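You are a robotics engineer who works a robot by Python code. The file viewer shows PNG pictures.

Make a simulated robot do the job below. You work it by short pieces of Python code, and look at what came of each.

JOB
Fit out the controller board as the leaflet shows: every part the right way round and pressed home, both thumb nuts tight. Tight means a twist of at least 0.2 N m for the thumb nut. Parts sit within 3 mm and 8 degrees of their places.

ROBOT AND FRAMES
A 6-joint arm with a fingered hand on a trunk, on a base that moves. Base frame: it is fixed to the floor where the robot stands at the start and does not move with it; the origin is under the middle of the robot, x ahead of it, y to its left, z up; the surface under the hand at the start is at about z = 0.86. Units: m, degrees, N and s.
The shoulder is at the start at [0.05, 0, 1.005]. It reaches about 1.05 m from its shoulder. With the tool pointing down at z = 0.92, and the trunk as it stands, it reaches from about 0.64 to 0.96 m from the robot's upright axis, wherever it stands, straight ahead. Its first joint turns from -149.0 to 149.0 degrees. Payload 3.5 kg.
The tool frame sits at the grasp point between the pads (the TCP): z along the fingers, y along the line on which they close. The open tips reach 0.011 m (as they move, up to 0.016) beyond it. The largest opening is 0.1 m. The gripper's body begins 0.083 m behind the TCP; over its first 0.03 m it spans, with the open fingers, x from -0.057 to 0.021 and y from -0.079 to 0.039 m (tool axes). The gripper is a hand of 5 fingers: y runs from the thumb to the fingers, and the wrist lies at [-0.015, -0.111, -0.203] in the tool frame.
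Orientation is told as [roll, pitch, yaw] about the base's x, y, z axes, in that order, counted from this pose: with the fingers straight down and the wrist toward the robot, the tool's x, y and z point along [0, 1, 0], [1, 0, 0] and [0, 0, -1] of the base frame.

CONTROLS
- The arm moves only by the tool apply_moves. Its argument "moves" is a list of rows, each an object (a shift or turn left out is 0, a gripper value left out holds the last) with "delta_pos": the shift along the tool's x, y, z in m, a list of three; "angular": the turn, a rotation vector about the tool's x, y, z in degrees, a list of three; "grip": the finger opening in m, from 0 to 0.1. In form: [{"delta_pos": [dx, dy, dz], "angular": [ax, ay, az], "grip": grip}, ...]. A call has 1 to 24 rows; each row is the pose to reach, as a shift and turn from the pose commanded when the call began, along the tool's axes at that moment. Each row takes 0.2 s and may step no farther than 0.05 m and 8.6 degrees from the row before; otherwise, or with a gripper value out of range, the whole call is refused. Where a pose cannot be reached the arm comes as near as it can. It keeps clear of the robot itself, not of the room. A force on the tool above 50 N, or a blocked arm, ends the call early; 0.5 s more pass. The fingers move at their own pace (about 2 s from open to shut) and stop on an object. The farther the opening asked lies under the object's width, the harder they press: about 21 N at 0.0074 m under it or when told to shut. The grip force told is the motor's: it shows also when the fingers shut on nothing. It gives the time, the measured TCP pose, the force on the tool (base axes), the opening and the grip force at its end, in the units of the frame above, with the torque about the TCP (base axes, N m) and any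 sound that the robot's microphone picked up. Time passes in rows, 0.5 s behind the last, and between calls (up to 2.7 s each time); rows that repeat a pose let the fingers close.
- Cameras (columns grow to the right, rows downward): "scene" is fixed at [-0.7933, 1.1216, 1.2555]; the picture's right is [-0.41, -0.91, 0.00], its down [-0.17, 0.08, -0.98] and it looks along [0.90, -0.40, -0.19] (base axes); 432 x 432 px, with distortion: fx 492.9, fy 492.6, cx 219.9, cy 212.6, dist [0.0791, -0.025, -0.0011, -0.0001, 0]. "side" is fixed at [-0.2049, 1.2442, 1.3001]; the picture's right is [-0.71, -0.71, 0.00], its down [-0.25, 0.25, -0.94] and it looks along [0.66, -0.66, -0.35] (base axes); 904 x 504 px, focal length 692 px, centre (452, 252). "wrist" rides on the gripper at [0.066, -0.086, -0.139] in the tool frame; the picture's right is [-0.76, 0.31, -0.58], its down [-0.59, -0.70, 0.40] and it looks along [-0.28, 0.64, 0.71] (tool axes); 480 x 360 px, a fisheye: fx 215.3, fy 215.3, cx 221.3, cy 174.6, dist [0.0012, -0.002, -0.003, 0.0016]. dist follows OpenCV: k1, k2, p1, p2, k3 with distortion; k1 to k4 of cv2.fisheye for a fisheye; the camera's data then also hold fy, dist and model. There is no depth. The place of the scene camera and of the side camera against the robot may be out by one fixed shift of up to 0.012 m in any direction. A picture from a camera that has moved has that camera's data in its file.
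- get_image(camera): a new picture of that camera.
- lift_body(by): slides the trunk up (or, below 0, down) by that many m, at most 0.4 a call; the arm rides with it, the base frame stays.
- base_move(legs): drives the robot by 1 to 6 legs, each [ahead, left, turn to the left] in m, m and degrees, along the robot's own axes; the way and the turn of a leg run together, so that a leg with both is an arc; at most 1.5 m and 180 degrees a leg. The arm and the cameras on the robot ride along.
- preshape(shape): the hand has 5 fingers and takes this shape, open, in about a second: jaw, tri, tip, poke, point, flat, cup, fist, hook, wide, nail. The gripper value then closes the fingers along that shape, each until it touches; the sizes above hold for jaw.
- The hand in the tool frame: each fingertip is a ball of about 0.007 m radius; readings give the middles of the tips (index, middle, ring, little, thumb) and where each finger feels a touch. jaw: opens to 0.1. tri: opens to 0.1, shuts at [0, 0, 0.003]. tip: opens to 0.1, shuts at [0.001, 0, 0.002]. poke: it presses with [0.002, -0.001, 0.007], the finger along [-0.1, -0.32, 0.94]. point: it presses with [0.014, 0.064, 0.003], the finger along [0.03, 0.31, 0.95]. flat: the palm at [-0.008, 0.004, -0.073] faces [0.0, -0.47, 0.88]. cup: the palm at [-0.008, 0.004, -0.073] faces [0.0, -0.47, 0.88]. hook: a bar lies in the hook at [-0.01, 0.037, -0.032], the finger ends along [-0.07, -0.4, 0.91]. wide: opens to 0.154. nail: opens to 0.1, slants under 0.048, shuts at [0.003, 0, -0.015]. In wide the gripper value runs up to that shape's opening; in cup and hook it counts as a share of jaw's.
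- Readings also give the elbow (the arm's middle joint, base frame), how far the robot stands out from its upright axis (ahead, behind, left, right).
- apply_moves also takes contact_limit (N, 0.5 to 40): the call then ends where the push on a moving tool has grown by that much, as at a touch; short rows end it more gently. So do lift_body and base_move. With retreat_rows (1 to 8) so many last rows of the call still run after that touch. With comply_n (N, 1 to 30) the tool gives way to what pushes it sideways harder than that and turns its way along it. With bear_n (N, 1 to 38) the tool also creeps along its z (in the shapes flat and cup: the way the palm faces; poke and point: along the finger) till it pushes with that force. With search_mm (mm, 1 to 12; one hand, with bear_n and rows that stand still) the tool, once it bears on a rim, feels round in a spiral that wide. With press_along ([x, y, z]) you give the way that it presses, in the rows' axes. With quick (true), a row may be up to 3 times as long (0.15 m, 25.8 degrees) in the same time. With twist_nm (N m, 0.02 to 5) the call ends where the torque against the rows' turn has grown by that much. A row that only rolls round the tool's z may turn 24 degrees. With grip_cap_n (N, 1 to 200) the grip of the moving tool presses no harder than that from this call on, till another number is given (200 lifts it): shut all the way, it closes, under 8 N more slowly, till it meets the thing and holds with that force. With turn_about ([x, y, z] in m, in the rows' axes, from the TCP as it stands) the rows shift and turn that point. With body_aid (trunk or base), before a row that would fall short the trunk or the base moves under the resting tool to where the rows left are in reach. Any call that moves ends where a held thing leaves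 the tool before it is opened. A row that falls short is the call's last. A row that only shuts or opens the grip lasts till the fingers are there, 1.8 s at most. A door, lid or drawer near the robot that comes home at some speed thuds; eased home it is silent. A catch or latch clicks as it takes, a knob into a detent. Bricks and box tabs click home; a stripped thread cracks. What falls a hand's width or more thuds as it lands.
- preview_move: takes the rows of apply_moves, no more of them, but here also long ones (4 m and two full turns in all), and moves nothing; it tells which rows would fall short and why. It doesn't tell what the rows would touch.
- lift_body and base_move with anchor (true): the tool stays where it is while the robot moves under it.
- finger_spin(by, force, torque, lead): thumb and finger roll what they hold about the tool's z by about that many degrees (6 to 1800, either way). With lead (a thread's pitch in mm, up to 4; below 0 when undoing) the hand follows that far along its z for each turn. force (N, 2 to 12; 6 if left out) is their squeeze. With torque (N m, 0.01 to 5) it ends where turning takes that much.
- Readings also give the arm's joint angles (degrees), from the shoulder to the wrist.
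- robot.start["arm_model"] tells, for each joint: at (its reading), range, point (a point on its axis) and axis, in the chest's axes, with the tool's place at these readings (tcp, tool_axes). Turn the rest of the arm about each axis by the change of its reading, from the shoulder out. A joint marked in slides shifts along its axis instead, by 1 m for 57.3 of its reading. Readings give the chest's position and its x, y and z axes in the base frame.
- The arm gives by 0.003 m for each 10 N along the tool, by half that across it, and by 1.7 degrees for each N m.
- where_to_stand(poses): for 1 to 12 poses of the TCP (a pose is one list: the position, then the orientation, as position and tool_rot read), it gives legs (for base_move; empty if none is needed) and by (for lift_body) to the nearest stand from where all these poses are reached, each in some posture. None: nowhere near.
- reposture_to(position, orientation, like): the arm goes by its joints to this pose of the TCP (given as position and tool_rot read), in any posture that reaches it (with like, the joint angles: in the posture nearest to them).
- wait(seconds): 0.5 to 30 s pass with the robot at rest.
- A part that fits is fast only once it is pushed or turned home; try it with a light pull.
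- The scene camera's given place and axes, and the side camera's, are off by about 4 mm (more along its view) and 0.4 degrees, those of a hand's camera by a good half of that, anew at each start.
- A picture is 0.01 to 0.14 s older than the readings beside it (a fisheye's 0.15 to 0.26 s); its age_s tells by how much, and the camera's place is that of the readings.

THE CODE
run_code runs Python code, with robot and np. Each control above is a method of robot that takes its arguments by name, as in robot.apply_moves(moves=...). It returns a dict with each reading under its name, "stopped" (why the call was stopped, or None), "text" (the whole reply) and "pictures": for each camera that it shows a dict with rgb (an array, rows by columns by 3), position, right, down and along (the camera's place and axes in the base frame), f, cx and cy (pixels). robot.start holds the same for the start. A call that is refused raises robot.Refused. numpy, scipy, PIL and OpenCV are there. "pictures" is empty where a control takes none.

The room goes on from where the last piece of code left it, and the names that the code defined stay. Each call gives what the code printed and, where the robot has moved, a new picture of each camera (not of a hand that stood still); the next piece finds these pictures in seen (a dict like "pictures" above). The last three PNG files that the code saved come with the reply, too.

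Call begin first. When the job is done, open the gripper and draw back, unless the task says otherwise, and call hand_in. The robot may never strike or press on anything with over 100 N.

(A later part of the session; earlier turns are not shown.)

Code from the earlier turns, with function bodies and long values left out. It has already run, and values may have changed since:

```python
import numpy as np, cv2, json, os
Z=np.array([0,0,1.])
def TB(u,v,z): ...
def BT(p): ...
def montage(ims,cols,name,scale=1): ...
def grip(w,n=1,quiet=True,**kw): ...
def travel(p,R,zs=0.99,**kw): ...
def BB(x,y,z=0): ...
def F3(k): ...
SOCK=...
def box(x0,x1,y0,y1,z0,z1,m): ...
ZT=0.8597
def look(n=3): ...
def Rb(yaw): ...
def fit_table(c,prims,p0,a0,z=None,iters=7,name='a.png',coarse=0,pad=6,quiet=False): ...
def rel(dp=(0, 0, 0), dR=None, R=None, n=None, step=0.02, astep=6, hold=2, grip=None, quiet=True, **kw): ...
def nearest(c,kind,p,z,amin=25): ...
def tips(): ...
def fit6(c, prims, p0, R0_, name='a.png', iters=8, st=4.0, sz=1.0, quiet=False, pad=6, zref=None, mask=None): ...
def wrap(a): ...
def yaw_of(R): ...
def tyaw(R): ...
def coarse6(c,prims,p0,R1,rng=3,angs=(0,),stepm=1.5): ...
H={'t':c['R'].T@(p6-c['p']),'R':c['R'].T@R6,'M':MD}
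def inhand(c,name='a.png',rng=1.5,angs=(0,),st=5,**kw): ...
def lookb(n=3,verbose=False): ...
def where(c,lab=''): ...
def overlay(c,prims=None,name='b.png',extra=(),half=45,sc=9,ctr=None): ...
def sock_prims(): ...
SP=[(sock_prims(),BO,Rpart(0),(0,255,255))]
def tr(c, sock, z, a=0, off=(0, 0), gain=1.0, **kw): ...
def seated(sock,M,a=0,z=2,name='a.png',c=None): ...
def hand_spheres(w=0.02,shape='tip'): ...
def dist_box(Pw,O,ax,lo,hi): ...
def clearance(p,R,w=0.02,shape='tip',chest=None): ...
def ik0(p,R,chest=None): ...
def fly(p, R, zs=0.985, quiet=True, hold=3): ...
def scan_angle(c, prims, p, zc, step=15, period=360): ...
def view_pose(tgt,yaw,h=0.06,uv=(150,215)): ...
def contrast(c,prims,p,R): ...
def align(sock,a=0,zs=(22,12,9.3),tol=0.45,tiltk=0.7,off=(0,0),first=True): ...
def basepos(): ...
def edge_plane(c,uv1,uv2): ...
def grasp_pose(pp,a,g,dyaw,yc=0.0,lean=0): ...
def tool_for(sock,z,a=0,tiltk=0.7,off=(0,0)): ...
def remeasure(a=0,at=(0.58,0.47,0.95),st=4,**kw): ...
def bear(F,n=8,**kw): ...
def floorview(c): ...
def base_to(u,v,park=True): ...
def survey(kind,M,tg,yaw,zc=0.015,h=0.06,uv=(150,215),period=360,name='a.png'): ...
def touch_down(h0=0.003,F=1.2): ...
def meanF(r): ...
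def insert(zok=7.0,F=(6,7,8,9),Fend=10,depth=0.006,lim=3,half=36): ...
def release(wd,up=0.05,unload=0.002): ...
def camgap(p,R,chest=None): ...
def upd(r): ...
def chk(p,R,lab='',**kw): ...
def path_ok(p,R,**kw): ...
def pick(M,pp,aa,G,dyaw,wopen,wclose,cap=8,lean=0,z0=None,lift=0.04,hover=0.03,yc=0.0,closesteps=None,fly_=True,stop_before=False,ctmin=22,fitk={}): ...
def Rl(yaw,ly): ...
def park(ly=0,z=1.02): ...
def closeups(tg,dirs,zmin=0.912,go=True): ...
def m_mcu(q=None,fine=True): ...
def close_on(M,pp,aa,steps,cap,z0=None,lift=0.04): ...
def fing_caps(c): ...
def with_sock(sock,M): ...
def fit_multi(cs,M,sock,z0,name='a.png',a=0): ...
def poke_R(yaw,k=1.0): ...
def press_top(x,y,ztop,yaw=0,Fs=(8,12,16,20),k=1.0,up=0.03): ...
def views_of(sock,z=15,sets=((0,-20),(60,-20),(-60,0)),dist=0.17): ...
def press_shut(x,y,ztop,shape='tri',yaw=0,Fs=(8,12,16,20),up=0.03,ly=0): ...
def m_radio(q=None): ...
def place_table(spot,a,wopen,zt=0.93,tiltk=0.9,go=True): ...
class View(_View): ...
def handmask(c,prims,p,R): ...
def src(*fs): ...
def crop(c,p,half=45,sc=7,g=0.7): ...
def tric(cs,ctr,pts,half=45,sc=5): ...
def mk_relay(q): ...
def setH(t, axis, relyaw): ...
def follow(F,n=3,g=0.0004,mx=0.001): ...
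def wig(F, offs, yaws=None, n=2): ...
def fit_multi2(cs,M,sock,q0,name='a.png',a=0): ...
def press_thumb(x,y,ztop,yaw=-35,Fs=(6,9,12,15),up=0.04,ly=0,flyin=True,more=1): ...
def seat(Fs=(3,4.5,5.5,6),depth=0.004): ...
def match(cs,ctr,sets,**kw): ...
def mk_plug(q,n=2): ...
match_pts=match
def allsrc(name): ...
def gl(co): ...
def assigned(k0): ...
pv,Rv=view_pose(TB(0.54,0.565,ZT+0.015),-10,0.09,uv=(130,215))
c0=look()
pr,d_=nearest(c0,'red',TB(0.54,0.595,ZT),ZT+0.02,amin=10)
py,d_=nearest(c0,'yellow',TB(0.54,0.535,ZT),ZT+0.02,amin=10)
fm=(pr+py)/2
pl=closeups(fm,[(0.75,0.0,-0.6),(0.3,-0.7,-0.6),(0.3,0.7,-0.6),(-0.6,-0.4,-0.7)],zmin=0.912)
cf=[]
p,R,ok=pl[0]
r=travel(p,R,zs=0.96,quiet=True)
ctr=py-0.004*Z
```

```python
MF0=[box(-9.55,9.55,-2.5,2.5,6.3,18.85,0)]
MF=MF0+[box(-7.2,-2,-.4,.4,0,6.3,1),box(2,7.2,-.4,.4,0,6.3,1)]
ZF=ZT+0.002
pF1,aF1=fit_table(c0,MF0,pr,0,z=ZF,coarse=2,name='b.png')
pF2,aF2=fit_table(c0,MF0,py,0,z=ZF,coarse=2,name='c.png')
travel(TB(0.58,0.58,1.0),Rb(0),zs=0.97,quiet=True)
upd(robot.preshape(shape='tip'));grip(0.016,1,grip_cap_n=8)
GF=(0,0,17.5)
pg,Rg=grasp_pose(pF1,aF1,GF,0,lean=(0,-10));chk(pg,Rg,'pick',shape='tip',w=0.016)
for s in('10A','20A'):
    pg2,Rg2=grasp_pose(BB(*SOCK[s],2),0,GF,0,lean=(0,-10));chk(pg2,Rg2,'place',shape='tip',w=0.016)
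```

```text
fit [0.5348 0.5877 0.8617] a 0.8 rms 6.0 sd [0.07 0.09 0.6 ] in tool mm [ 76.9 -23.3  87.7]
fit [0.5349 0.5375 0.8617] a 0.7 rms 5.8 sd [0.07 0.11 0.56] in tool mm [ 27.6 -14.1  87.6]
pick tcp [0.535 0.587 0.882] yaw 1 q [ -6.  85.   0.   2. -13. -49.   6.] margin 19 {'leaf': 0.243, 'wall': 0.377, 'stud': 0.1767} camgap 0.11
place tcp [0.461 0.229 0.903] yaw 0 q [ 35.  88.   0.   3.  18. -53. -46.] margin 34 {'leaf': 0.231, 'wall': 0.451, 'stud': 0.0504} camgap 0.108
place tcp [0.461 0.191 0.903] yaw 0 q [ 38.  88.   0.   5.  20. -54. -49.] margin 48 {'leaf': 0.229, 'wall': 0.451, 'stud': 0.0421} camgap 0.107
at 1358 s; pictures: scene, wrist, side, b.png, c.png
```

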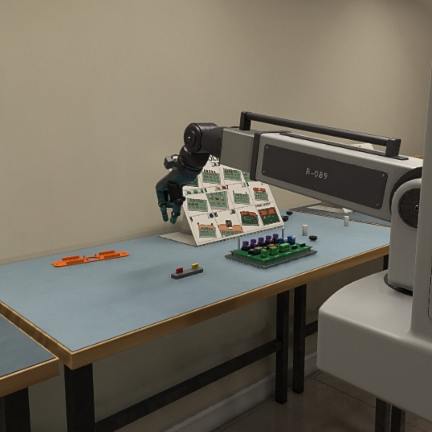

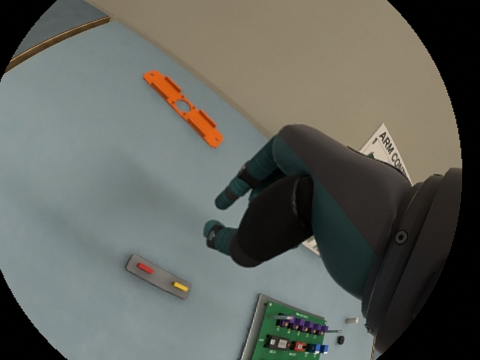

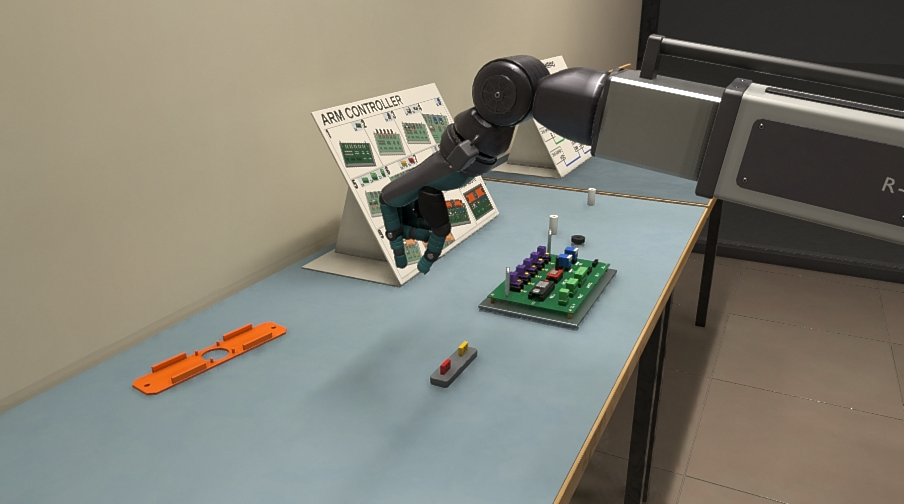

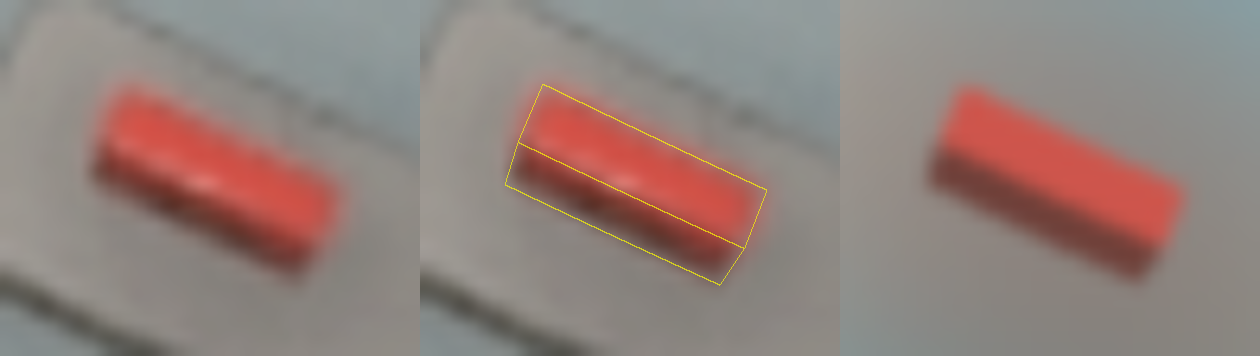

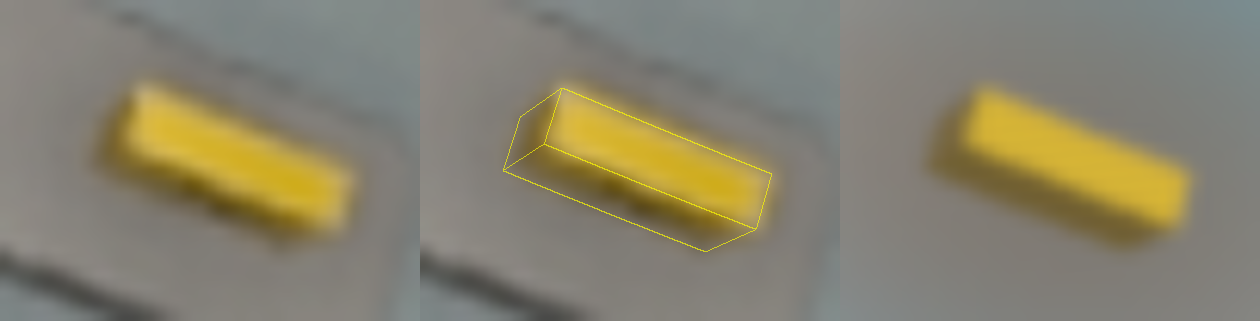

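```python
pp,aa=pick(MF0,pF1,aF1,(0,0,18.5),0,0.016,0.0,cap=8,lean=(0,-10),z0=ZF,stop_before=True);tips()
def feel(n=6,F=1.5):
    r=upd(robot.wait(seconds=0.8));f0=meanF(r)[2];out=[]
    for k in range(n):
        r=rel([0,0,-0.0008],hold=4);c=look(1);f=meanF(r)[2]-f0;out.append((round((c['p'][2]-ZT)*1000,1),round(float(f),1)))
        if f>F: break
    print(out);return out
o=feel();tips()
```

```text
hover 0 [0.5346 0.5881 0.8617] 1.4 contrast 87
 hover 1 [0.5357 0.5872 0.8617] 1.1 contrast 74
 hover 2 [0.5355 0.5871 0.8617] 0.7 contrast 64
  err [0.  0.2 0.3] -0.5
  w 0.0151 F 0.1 idx [ 1.  14.3  2.4] mid [ -8.  -10.7 -31.1] th [ -0.5 -16.    3. ] touch None
[(np.float64(22.4), -0.2), (np.float64(22.4), -0.1), (np.float64(21.7), -0.0), (np.float64(20.9), -0.3), (np.float64(20.9), -0.3), (np.float64(19.4), 0.6)]
  w 0.0153 F 0.0 idx [ 1.  14.3  2.4] mid [ -8.  -10.7 -31.1] th [ -0.5 -16.    3. ] touch [None, None, None, None, [0.5, -14.0, 8.7]]
at 1372 s; pictures: scene, wrist, side, a.png
```

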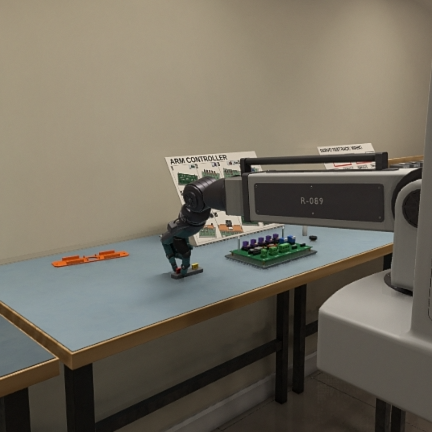

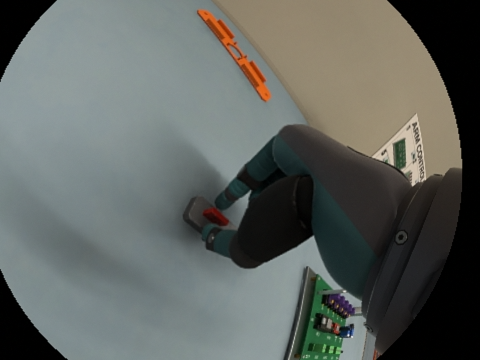

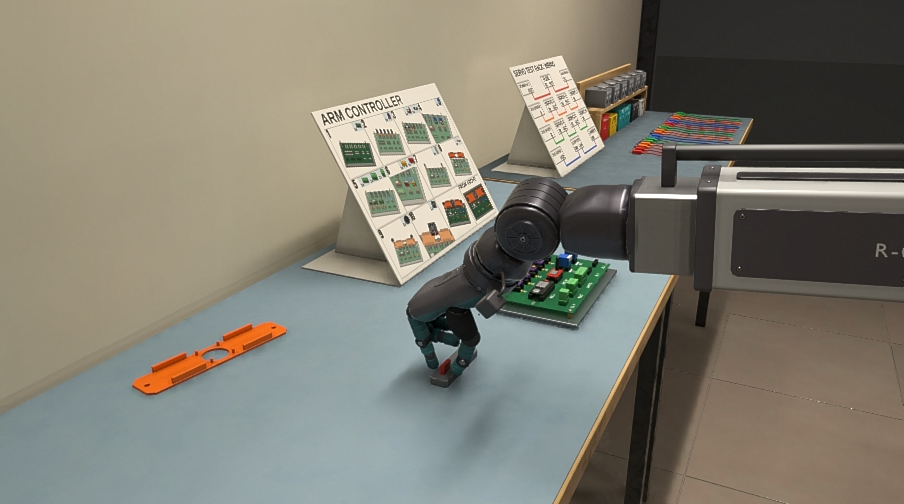

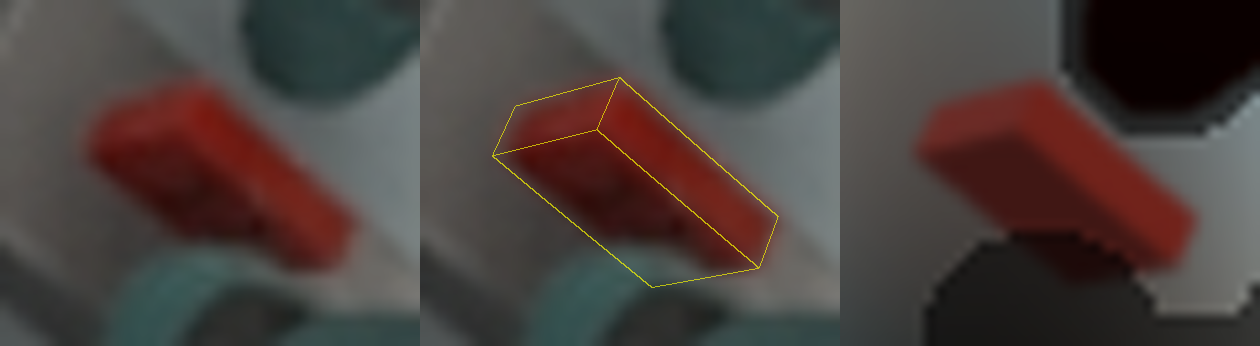

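```python
rel([0,0,0.002],hold=3);c=look();print((c['p'][2]-ZT)*1000)
c=close_on(MF0,pp,aa,[0.007,0.0],7,z0=ZF,lift=0)
for k in range(4):
    r=rel([0,0,0.002],step=0.001,hold=3,contact_limit=6);print(BT(meanF(r)).round(1),end=' ')
tips();c=look(6);H['M']=MF;inhand(c,rng=1.5,name='c.png')
```

```text
20.29138331796554
  w 0.0214 F 5.0 idx [1.9 7.3 1. ] mid [ -8.  -14.7 -42.9] th [  0.3 -11.9   2.1] touch [[2.0, 1.3, -0.1], None, None, None, [3.1, -12.1, 9.7]]
fit6 in tool [ 4.4  0.6 18.2] axis in tool deg [-11.6  -1.8] a 6.3 rel yaw -5.2 rms 3.7 sd [0.14 0.11 0.09 1.13 1.01 0.67]
[-0.2 -0.2  0.6] [-1.6 -0.  -0.2] [-1.2  0.2 -0.3] [-0.1  0.2  0.1]   w 0.0002 F 7.0 idx [3.  7.2 2.3] mid [ -8.1 -14.7 -48.9] th [ 0.3 -8.5  2.3] touch [[1.4, 1.7, 0.9], None, None, None, [0.5, -3.3, 2.6]]
fit6 in tool [ 4.4 -1.3 18.3] axis in tool deg [-11.9   7.4] a 8.3 rel yaw -7.0 rms 3.8 sd [0.14 0.13 0.1  0.82 1.13 0.81]
at 1380 s; pictures: scene, wrist, side, b.png, c.png
```

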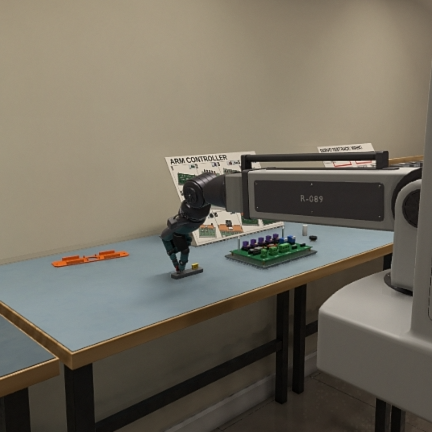

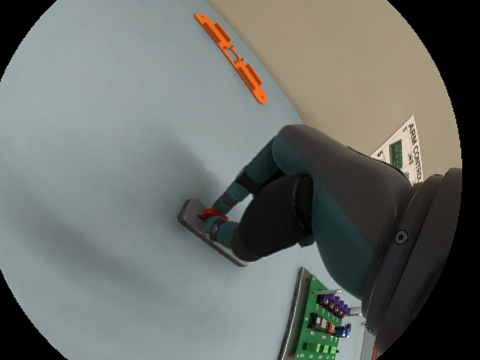

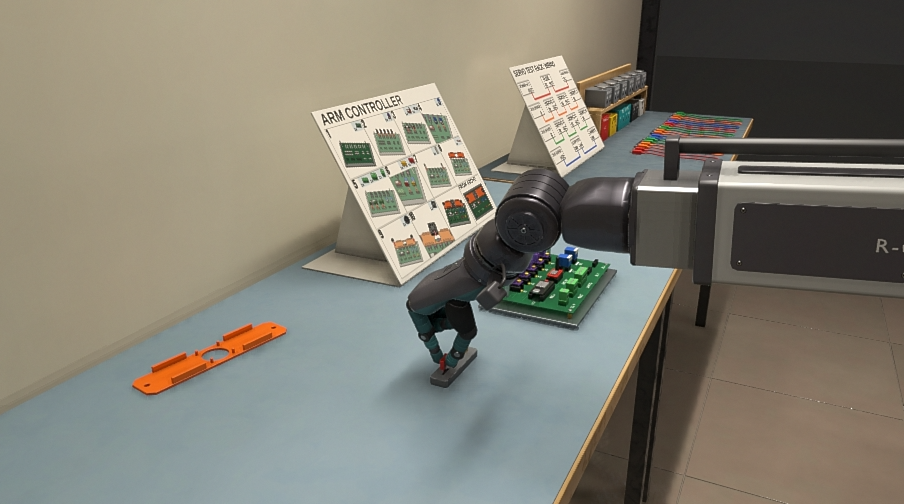

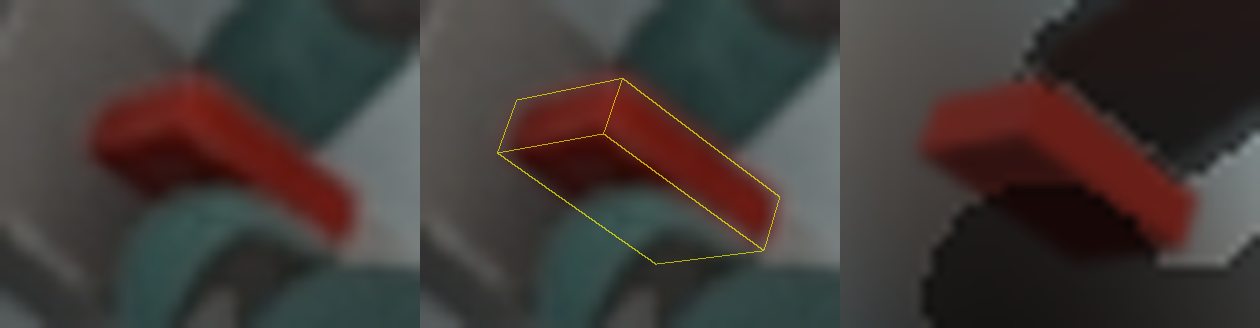

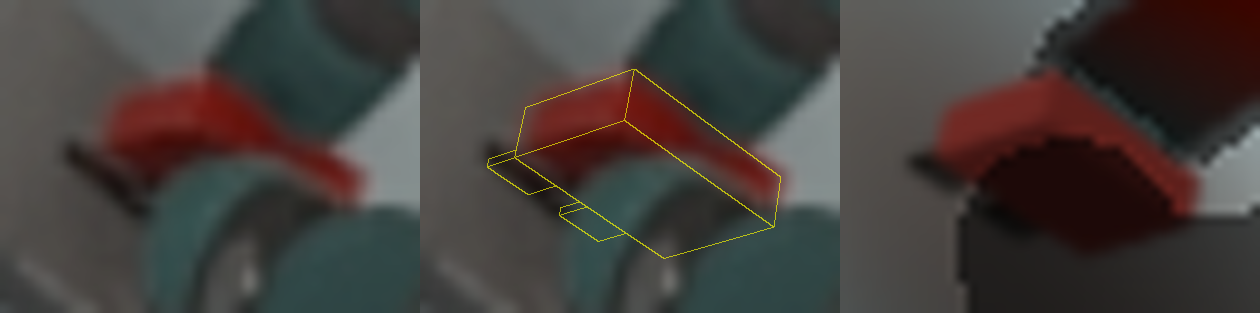

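```python
rel([0,0,0.012],step=0.004,hold=0);rel([0,0,0.03],step=0.012,hold=1);fly(TB(0.58,0.70,0.95),Rl(0,-10),zs=0.94)
for k in range(2):
    upd(robot.wait(seconds=1));tips();c=look(8);inhand(c,rng=1.5,st=12,name='a.png')
montage([crop(c,c['p']+c['R']@np.array([0.002,0,0.009]),half=25,sc=18,g=0.6)],1,'b.png')
```

```text
w 0.0039 F 7.3 idx [1.9 8.2 1.9] mid [ -8.1 -14.7 -48.9] th [-0.2 -8.3  2.4] touch [[1.7, 3.1, 1.4], None, None, None, [0.6, -1.1, 2.1]]
fit6 in tool [ 4.6  0.2 18.2] axis in tool deg [-13.9   6.8] a 9.9 rel yaw -9.9 rms 3.6 sd [0.12 0.1  0.09 0.64 0.84 0.51]
  w 0.0039 F 7.3 idx [1.9 8.2 1.9] mid [ -8.1 -14.7 -48.9] th [-0.2 -8.3  2.4] touch [[0.5, 3.4, 2.0], None, None, None, [0.2, -2.1, 1.8]]
fit6 in tool [ 4.4  0.8 18.3] axis in tool deg [-14.5   5.4] a 5.0 rel yaw -5.0 rms 3.2 sd [0.12 0.09 0.08 0.6  0.87 0.63]
at 1387 s; pictures: scene, wrist, side, a.png, b.png
```

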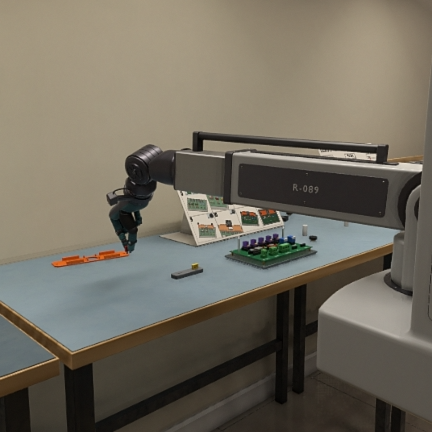

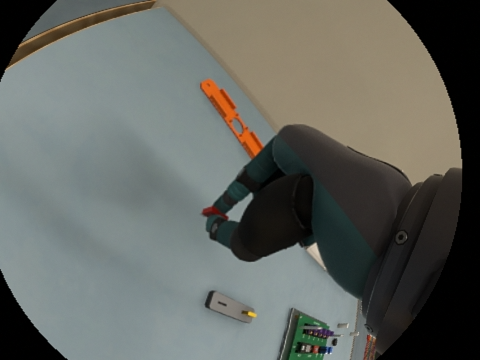

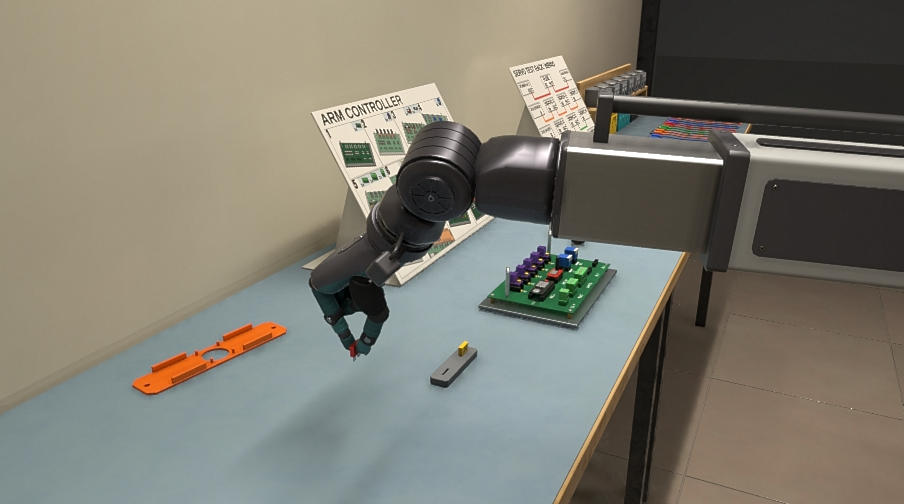

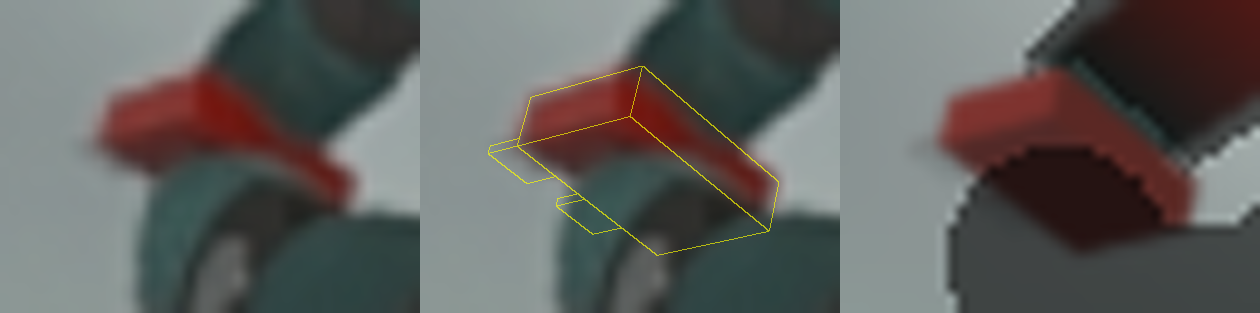

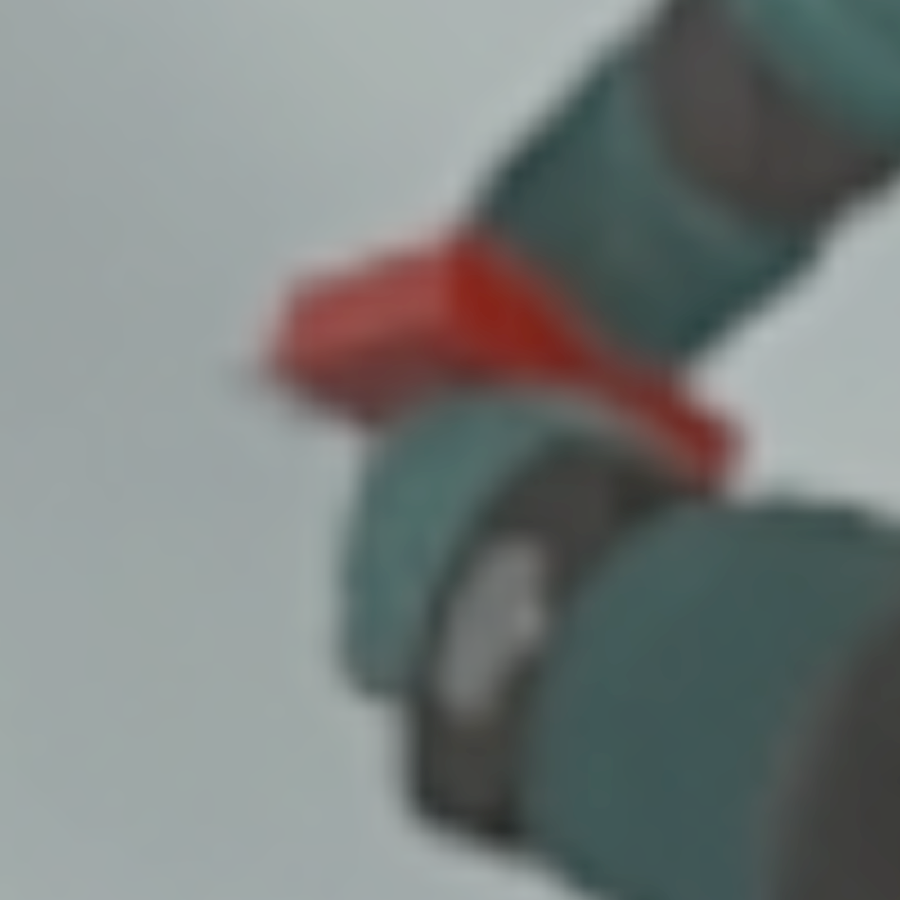

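```python
for k in range(4):
    upd(robot.wait(seconds=1));tips();c=look(6);inhand(c,rng=1.0,st=12,name='a.png' if k==3 else None)
```

```text
w 0.0039 F 7.1 idx [1.9 8.2 1.9] mid [ -8.1 -14.7 -48.9] th [-0.2 -8.3  2.4] touch [[0.3, 2.3, 1.7], None, None, None, [0.8, -2.0, 2.2]]
fit6 in tool [ 4.3  1.  18.4] axis in tool deg [-13.8   4.9] a 4.7 rel yaw -4.8 rms 3.4 sd [0.12 0.09 0.08 0.52 0.84 0.46]
  w 0.0039 F 7.4 idx [1.9 8.2 1.9] mid [ -8.1 -14.7 -48.9] th [-0.2 -8.3  2.4] touch [[0.8, 2.9, 2.2], None, None, None, [0.5, -2.7, 2.3]]
fit6 in tool [ 4.3  1.2 18.4] axis in tool deg [-13.9   3.6] a 4.4 rel yaw -4.5 rms 3.4 sd [0.12 0.09 0.08 0.53 0.77 0.45]
  w 0.0004 F 6.5 idx [1.5 6.7 1.4] mid [ -8.1 -14.7 -48.9] th [-0.2 -8.3  2.4] touch [[1.1, 3.3, 2.6], None, None, None, [0.3, -2.2, 2.2]]
fit6 in tool [ 3.6  0.9 18.5] axis in tool deg [-11.3   0.1] a 5.8 rel yaw -5.8 rms 2.9 sd [0.17 0.09 0.07 0.6  0.98 0.53]
  w 0.0004 F 6.4 idx [1.5 6.7 1.4] mid [ -8.1 -14.7 -48.9] th [-0.2 -8.3  2.4] touch [[1.9, 3.3, 2.1], None, None, None, [0.0, -2.8, 2.2]]
fit6 in tool [ 3.8  1.1 18.5] axis in tool deg [-11.6   0.2] a 7.8 rel yaw -7.8 rms 3.1 sd [0.14 0.09 0.07 0.57 0.9  0.47]
at 1391 s; pictures: scene, wrist, side, a.png
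```

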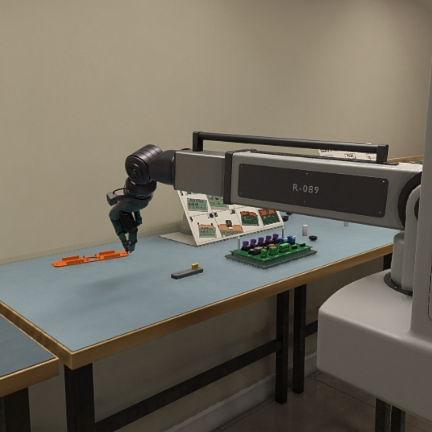

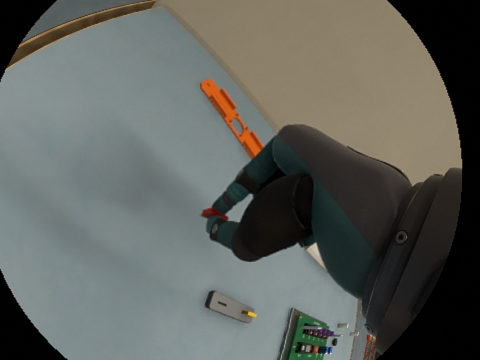

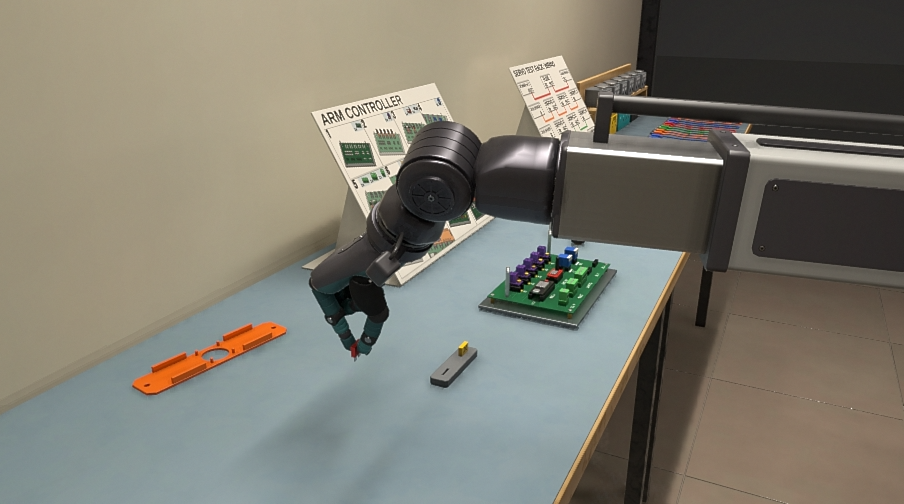

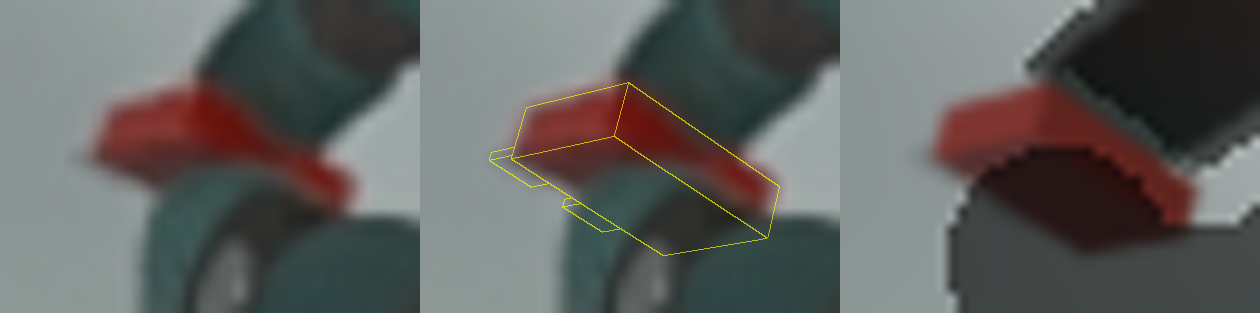

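```python
setH([4.0,1.0,18.4],(-12.5,2.0),-6.2)
pt,Rt=tool_for('10A',60,0,0.9);fly(TB(0.58,0.47,0.99),Rt,zs=0.99)
c=align('10A',tiltk=0.9,zs=(28,14,10));tips();overlay(c,extra=SP,half=30,sc=10,name='b.png')
```

```text
part at [ 46.28 -45.01  28.4 ] a -0.3 tilt [0.1 0.5]
 part at [ 48.38 -44.34  14.9 ] a 0.2 tilt [ 0.4 -0. ]
 part at [ 48.27 -44.55   9.76] a 0.2 tilt [ 0.4 -0.1]
 part at [ 47.51 -44.59   9.92] a 0.2 tilt [ 0.4 -0. ]
 part at [ 48.48 -43.5   10.42] a 0.2 tilt [ 0.4 -0.1]
  w 0.0002 F 7.5 idx [1.5 6.7 1.4] mid [ -8.1 -14.7 -48.9] th [-0.2 -8.3  2.4] touch [[1.7, 2.9, 1.9], None, None, None, [1.0, -2.2, 2.1]]
at 1402 s; pictures: scene, wrist, side, b.png
```

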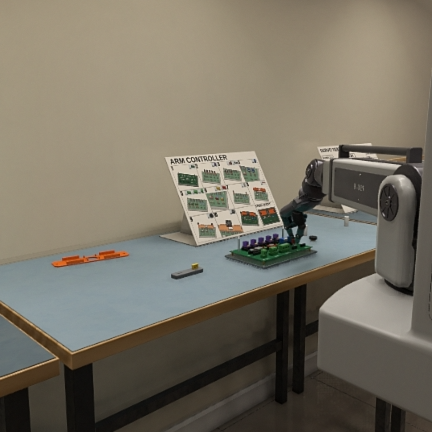

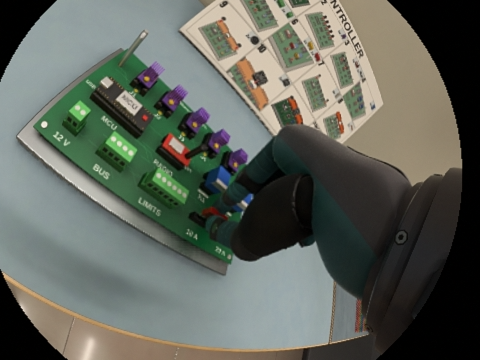

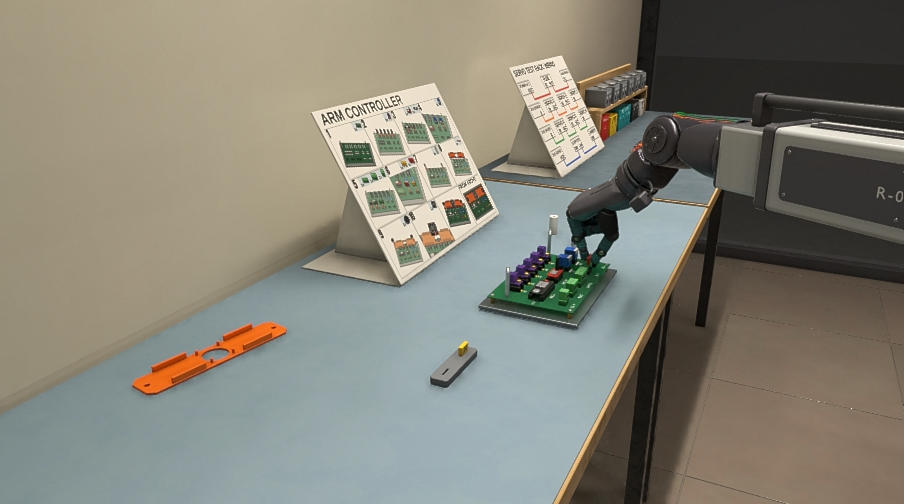

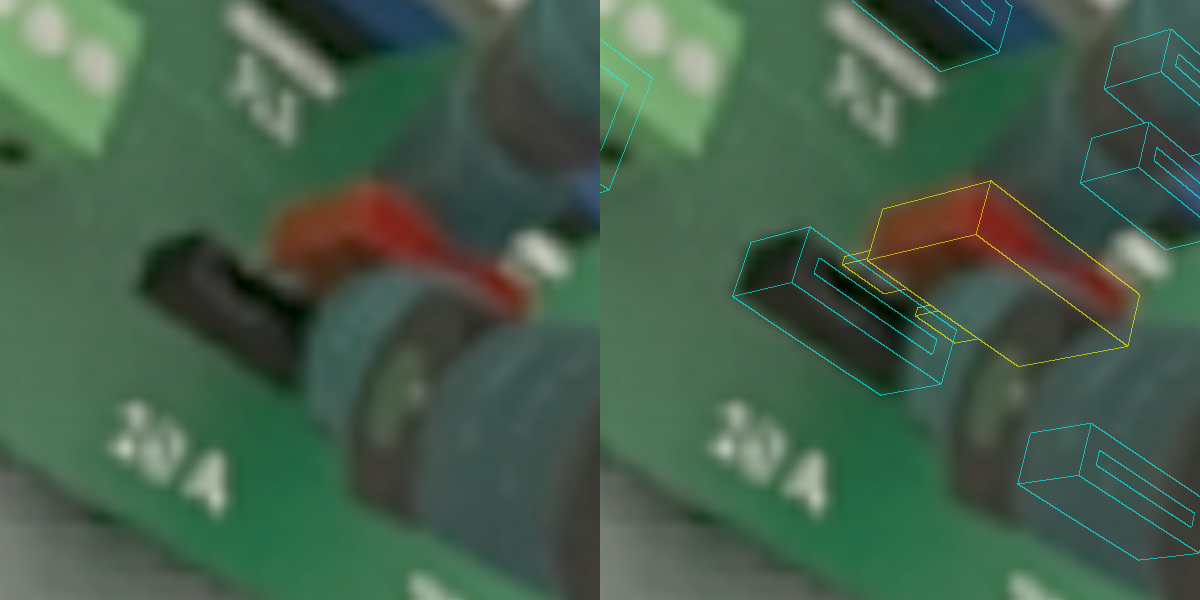

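```python
rel(BB(-0.3,-0.7,0)-BB(0,0,0),hold=3);c=lookb();where(c)
snap=seat(Fs=(2.5,4,5),depth=0.005);print(snap);tips();c=lookb(6);overlay(c,extra=SP,half=30,sc=10)
```

```text
part at [ 48.45 -44.28   9.69] a 0.2 tilt [0.3 0. ]
time_s=1405.1 position=[0.3616, 0.3642, 0.9045] tool_rot=[-12.3, -2.0, 13.0] wrist_force=[0.1, -0.3, 1.4] ft_torque=[-0.01, -0.01, -0.02] width=0.0058 grasp_force=4.4 joint angles=[33.3, 87.6, 0.0, 2.7, 12.0, -48.5, -37.6] STOPPED:stopped in row 6: the force on the tool changed by as much as was asked; the commanded pose now lies on the row's line, as far along as the tool got | touch: [[0.001, 0.0033, 0.0023], -, -, -, [0.0, -0.0033, 0.0022]] | joints allow a turn about the tool's z of: [170.0, -120.0] | stopped in row 6: the force on the tool changed by as much as was asked; the commanded pose now lies on the row's line, as far along as the tool got
touch part at [ 48.3  -43.82   6.39] a 0.3 tilt [ 0.4 -0. ]
F 2.5 part at [ 48.51 -44.15   5.87] a 0.3 tilt [ 0.4 -0. ]
    force [-0.  -0.   1.8]
F 4 part at [ 48.52 -44.43   4.86] a 0.3 tilt [ 0.4 -0. ]
    force [ 0.4 -0.4  4.1]
F 5 part at [ 48.36 -43.91   4.1 ] a 0.2 tilt [ 0.4 -0. ]
    force [-0.3 -0.4  4.9]
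False
  w 0.0037 F 7.0 idx [2.1 8.5 2.4] mid [ -7.3 -15.  -48.6] th [ 0.2 -7.1  1.4] touch [[2.8, 2.8, 2.0], None, None, None, [1.8, -2.1, 2.4]]
at 1414 s; pictures: scene, wrist, side, b.png
```

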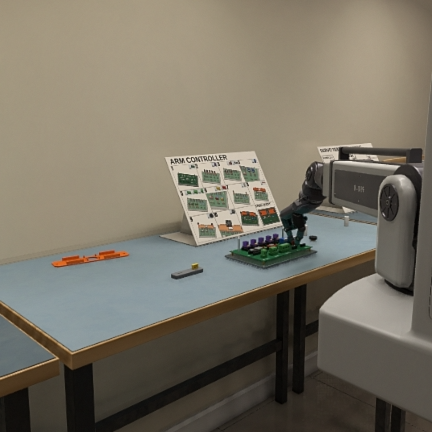

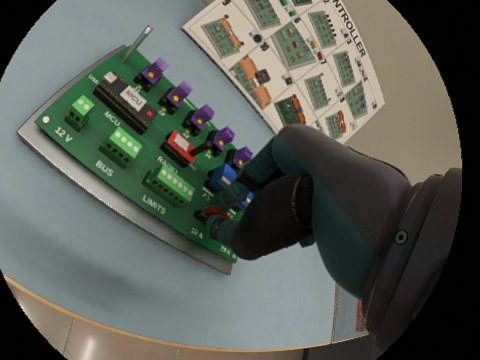

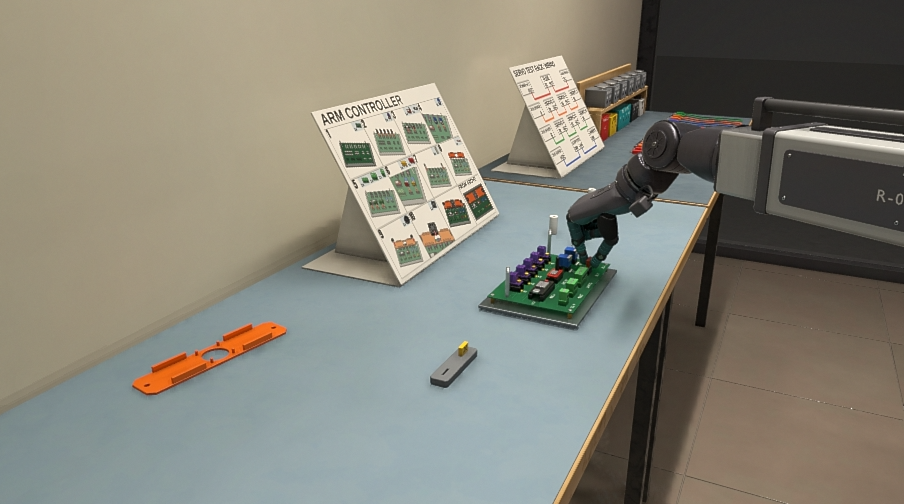

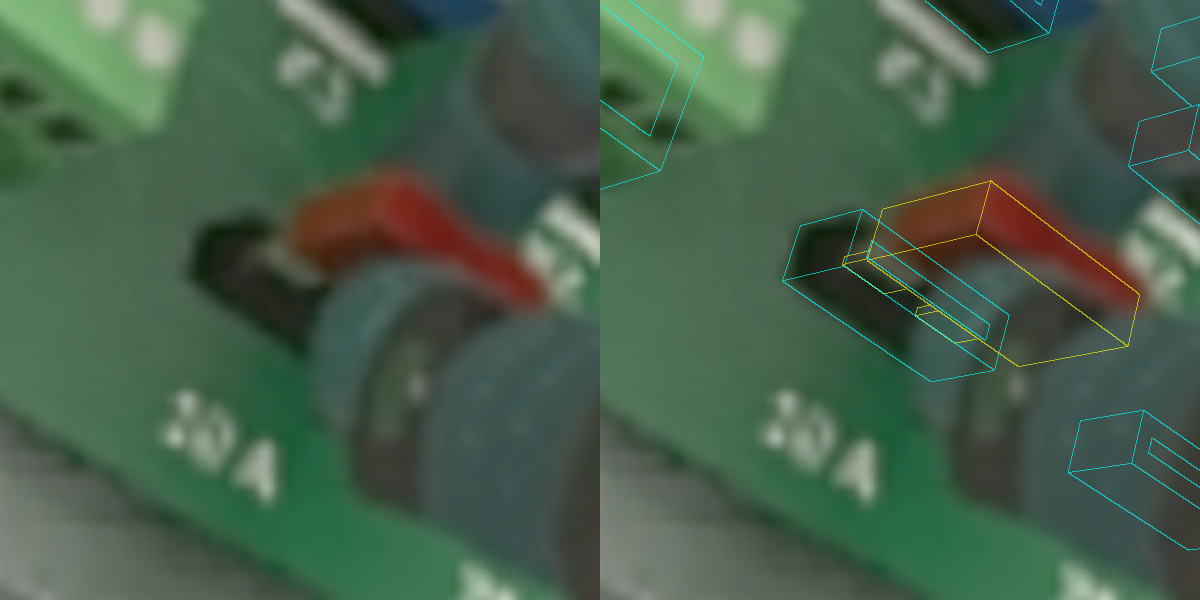

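```python
q=fit_multi2([c],MF,'10A',[0,0,6,0,0,0])
grip(0.0,3,grip_cap_n=11);upd(robot.wait(seconds=0.8));tips()
snap=False
for F in(6,7,8):
    r=wig(F,[(0,0)],n=8);c=lookb();where(c,'F %g'%F);print('   ',BT(meanF(r)).round(1));tips()
    if 'heard' in r['text']: snap=True;break
c=lookb(6);q=fit_multi2([c],MF,'10A',[0,0,2.2 if snap else 5.5,0,0,0],name='b.png')
```

```text
10A offset [-0.39  0.5 ] z 5.86 rot [2.1 0.2 1.4] rms 3.3 sd [0.33 0.29 0.41 1.12 1.1  0.8 ]
  w 0.0 F 11.5 idx [2.  5.3 1.1] mid [ -7.3 -15.  -48.6] th [-0.5 -8.3  2.1] touch [[1.9, 1.7, 2.2], None, None, None, [1.5, -3.0, 1.9]]
F 6 part at [ 48.42 -44.46   2.82] a 0.3 tilt [ 0.4 -0. ]
    [0.1 0.  5.2]
  w 0.0032 F 11.1 idx [1.9 6.5 1.9] mid [ -7.3 -15.  -48.6] th [ 0.1 -7.1  1.9] touch [[0.7, 3.3, 1.6], None, None, None, [0.0, -2.3, 2.2]]
F 7 part at [ 48.28 -44.04   2.36] a 0.3 tilt [ 0.4 -0.1]
    [-0.7  0.1  6.3]
  w 0.0033 F 11.1 idx [1.9 6.5 1.9] mid [ -7.3 -15.  -48.6] th [ 0.1 -7.1  1.9] touch [[0.6, 3.2, 1.8], None, None, None, [-0.6, -1.9, 1.0]]
F 8 part at [ 48.57 -44.07   1.75] a 0.3 tilt [ 0.4 -0.1]
    [-0.9  0.4  7.3]
  w 0.0032 F 11.0 idx [1.9 6.5 1.9] mid [ -7.3 -15.  -48.6] th [ 0.1 -7.1  1.9] touch [[1.0, 3.6, 1.6], None, None, None, [0.5, -1.9, 2.4]]
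10A offset [1.19 1.34] z 3.56 rot [ 2.  -0.1  2.2] rms 3.2 sd [0.33 0.32 0.34 1.16 0.84 0.68]
at 1421 s; pictures: scene, wrist, side, a.png, b.png
```

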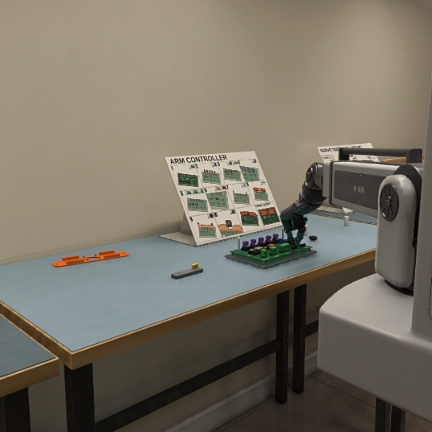

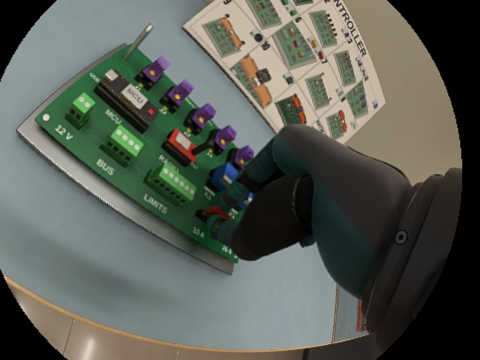

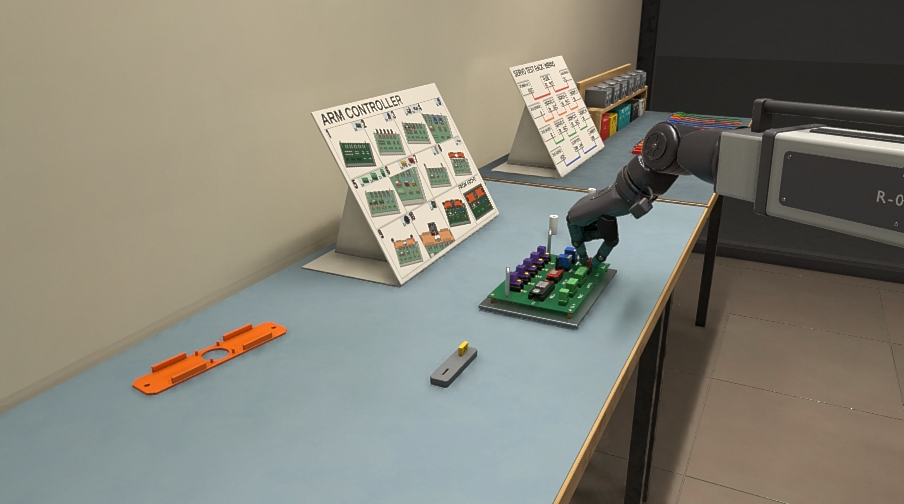

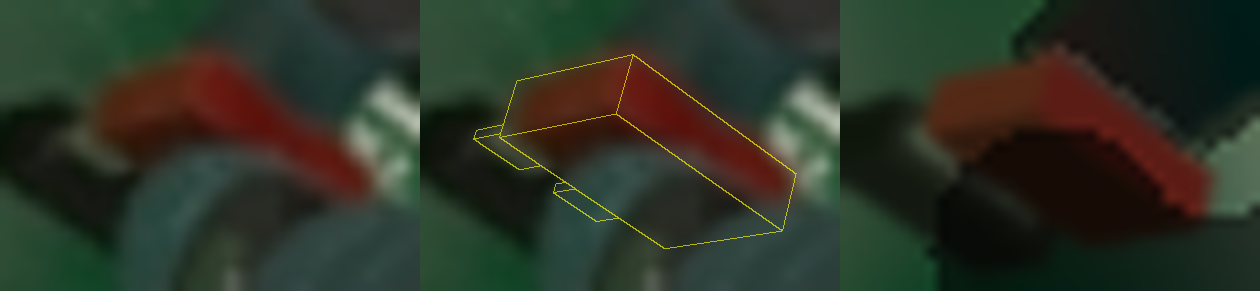

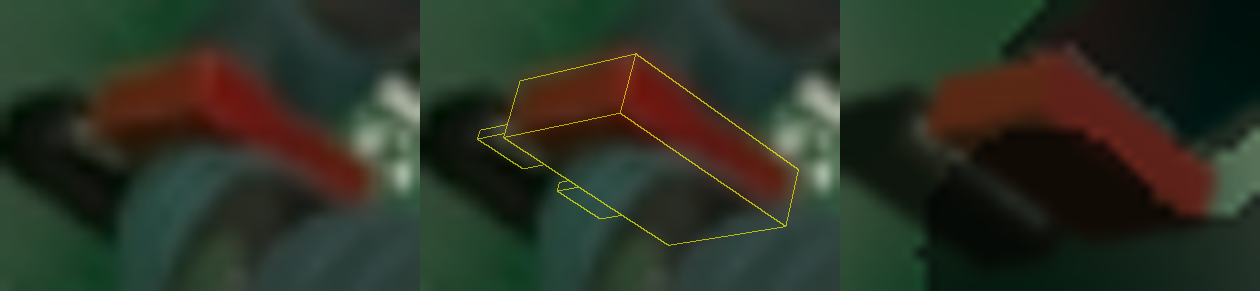

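```python
snap=False
for F in(9,10):
    r=wig(F,[(0,0)],n=10);c=lookb();q=where(c,'F %g'%F);print('   ',BT(meanF(r)).round(1));tips()
    if 'heard' in r['text']: snap=True;break
    if q[2]<-2.5: break
c=lookb(6);q=fit_multi2([c],MF,'10A',[0,0,2.2 if snap else 4.5,0,0,0],name='b.png')
```

```text
F 9 part at [ 48.24 -44.36   1.19] a 0.3 tilt [ 0.4 -0.2]
    [-0.5 -0.4  8.7]
  w 0.0037 F 11.0 idx [2.  7.9 1.6] mid [ -7.3 -15.  -48.6] th [-1.7 -7.   1.9] touch [[1.4, 4.0, 1.7], None, None, None, [0.8, -1.4, 1.4]]
F 10 part at [ 48.54 -44.06  -0.34] a 0.3 tilt [ 0.3 -0.1]
    [-0.3 -0.3  8.5]
  w 0.0044 F 11.5 idx [2.  7.9 1.6] mid [ -7.3 -15.  -48.6] th [-0.4 -7.4  1.3] touch [[1.3, 3.9, 1.5], None, None, None, [0.8, -0.4, 2.3]]
10A offset [1.82 2.61] z 0.89 rot [ 2.5 -0.4  3. ] rms 3.3 sd [0.41 0.47 0.31 1.56 1.54 0.81]
at 1425 s; pictures: scene, wrist, side, b.png
```

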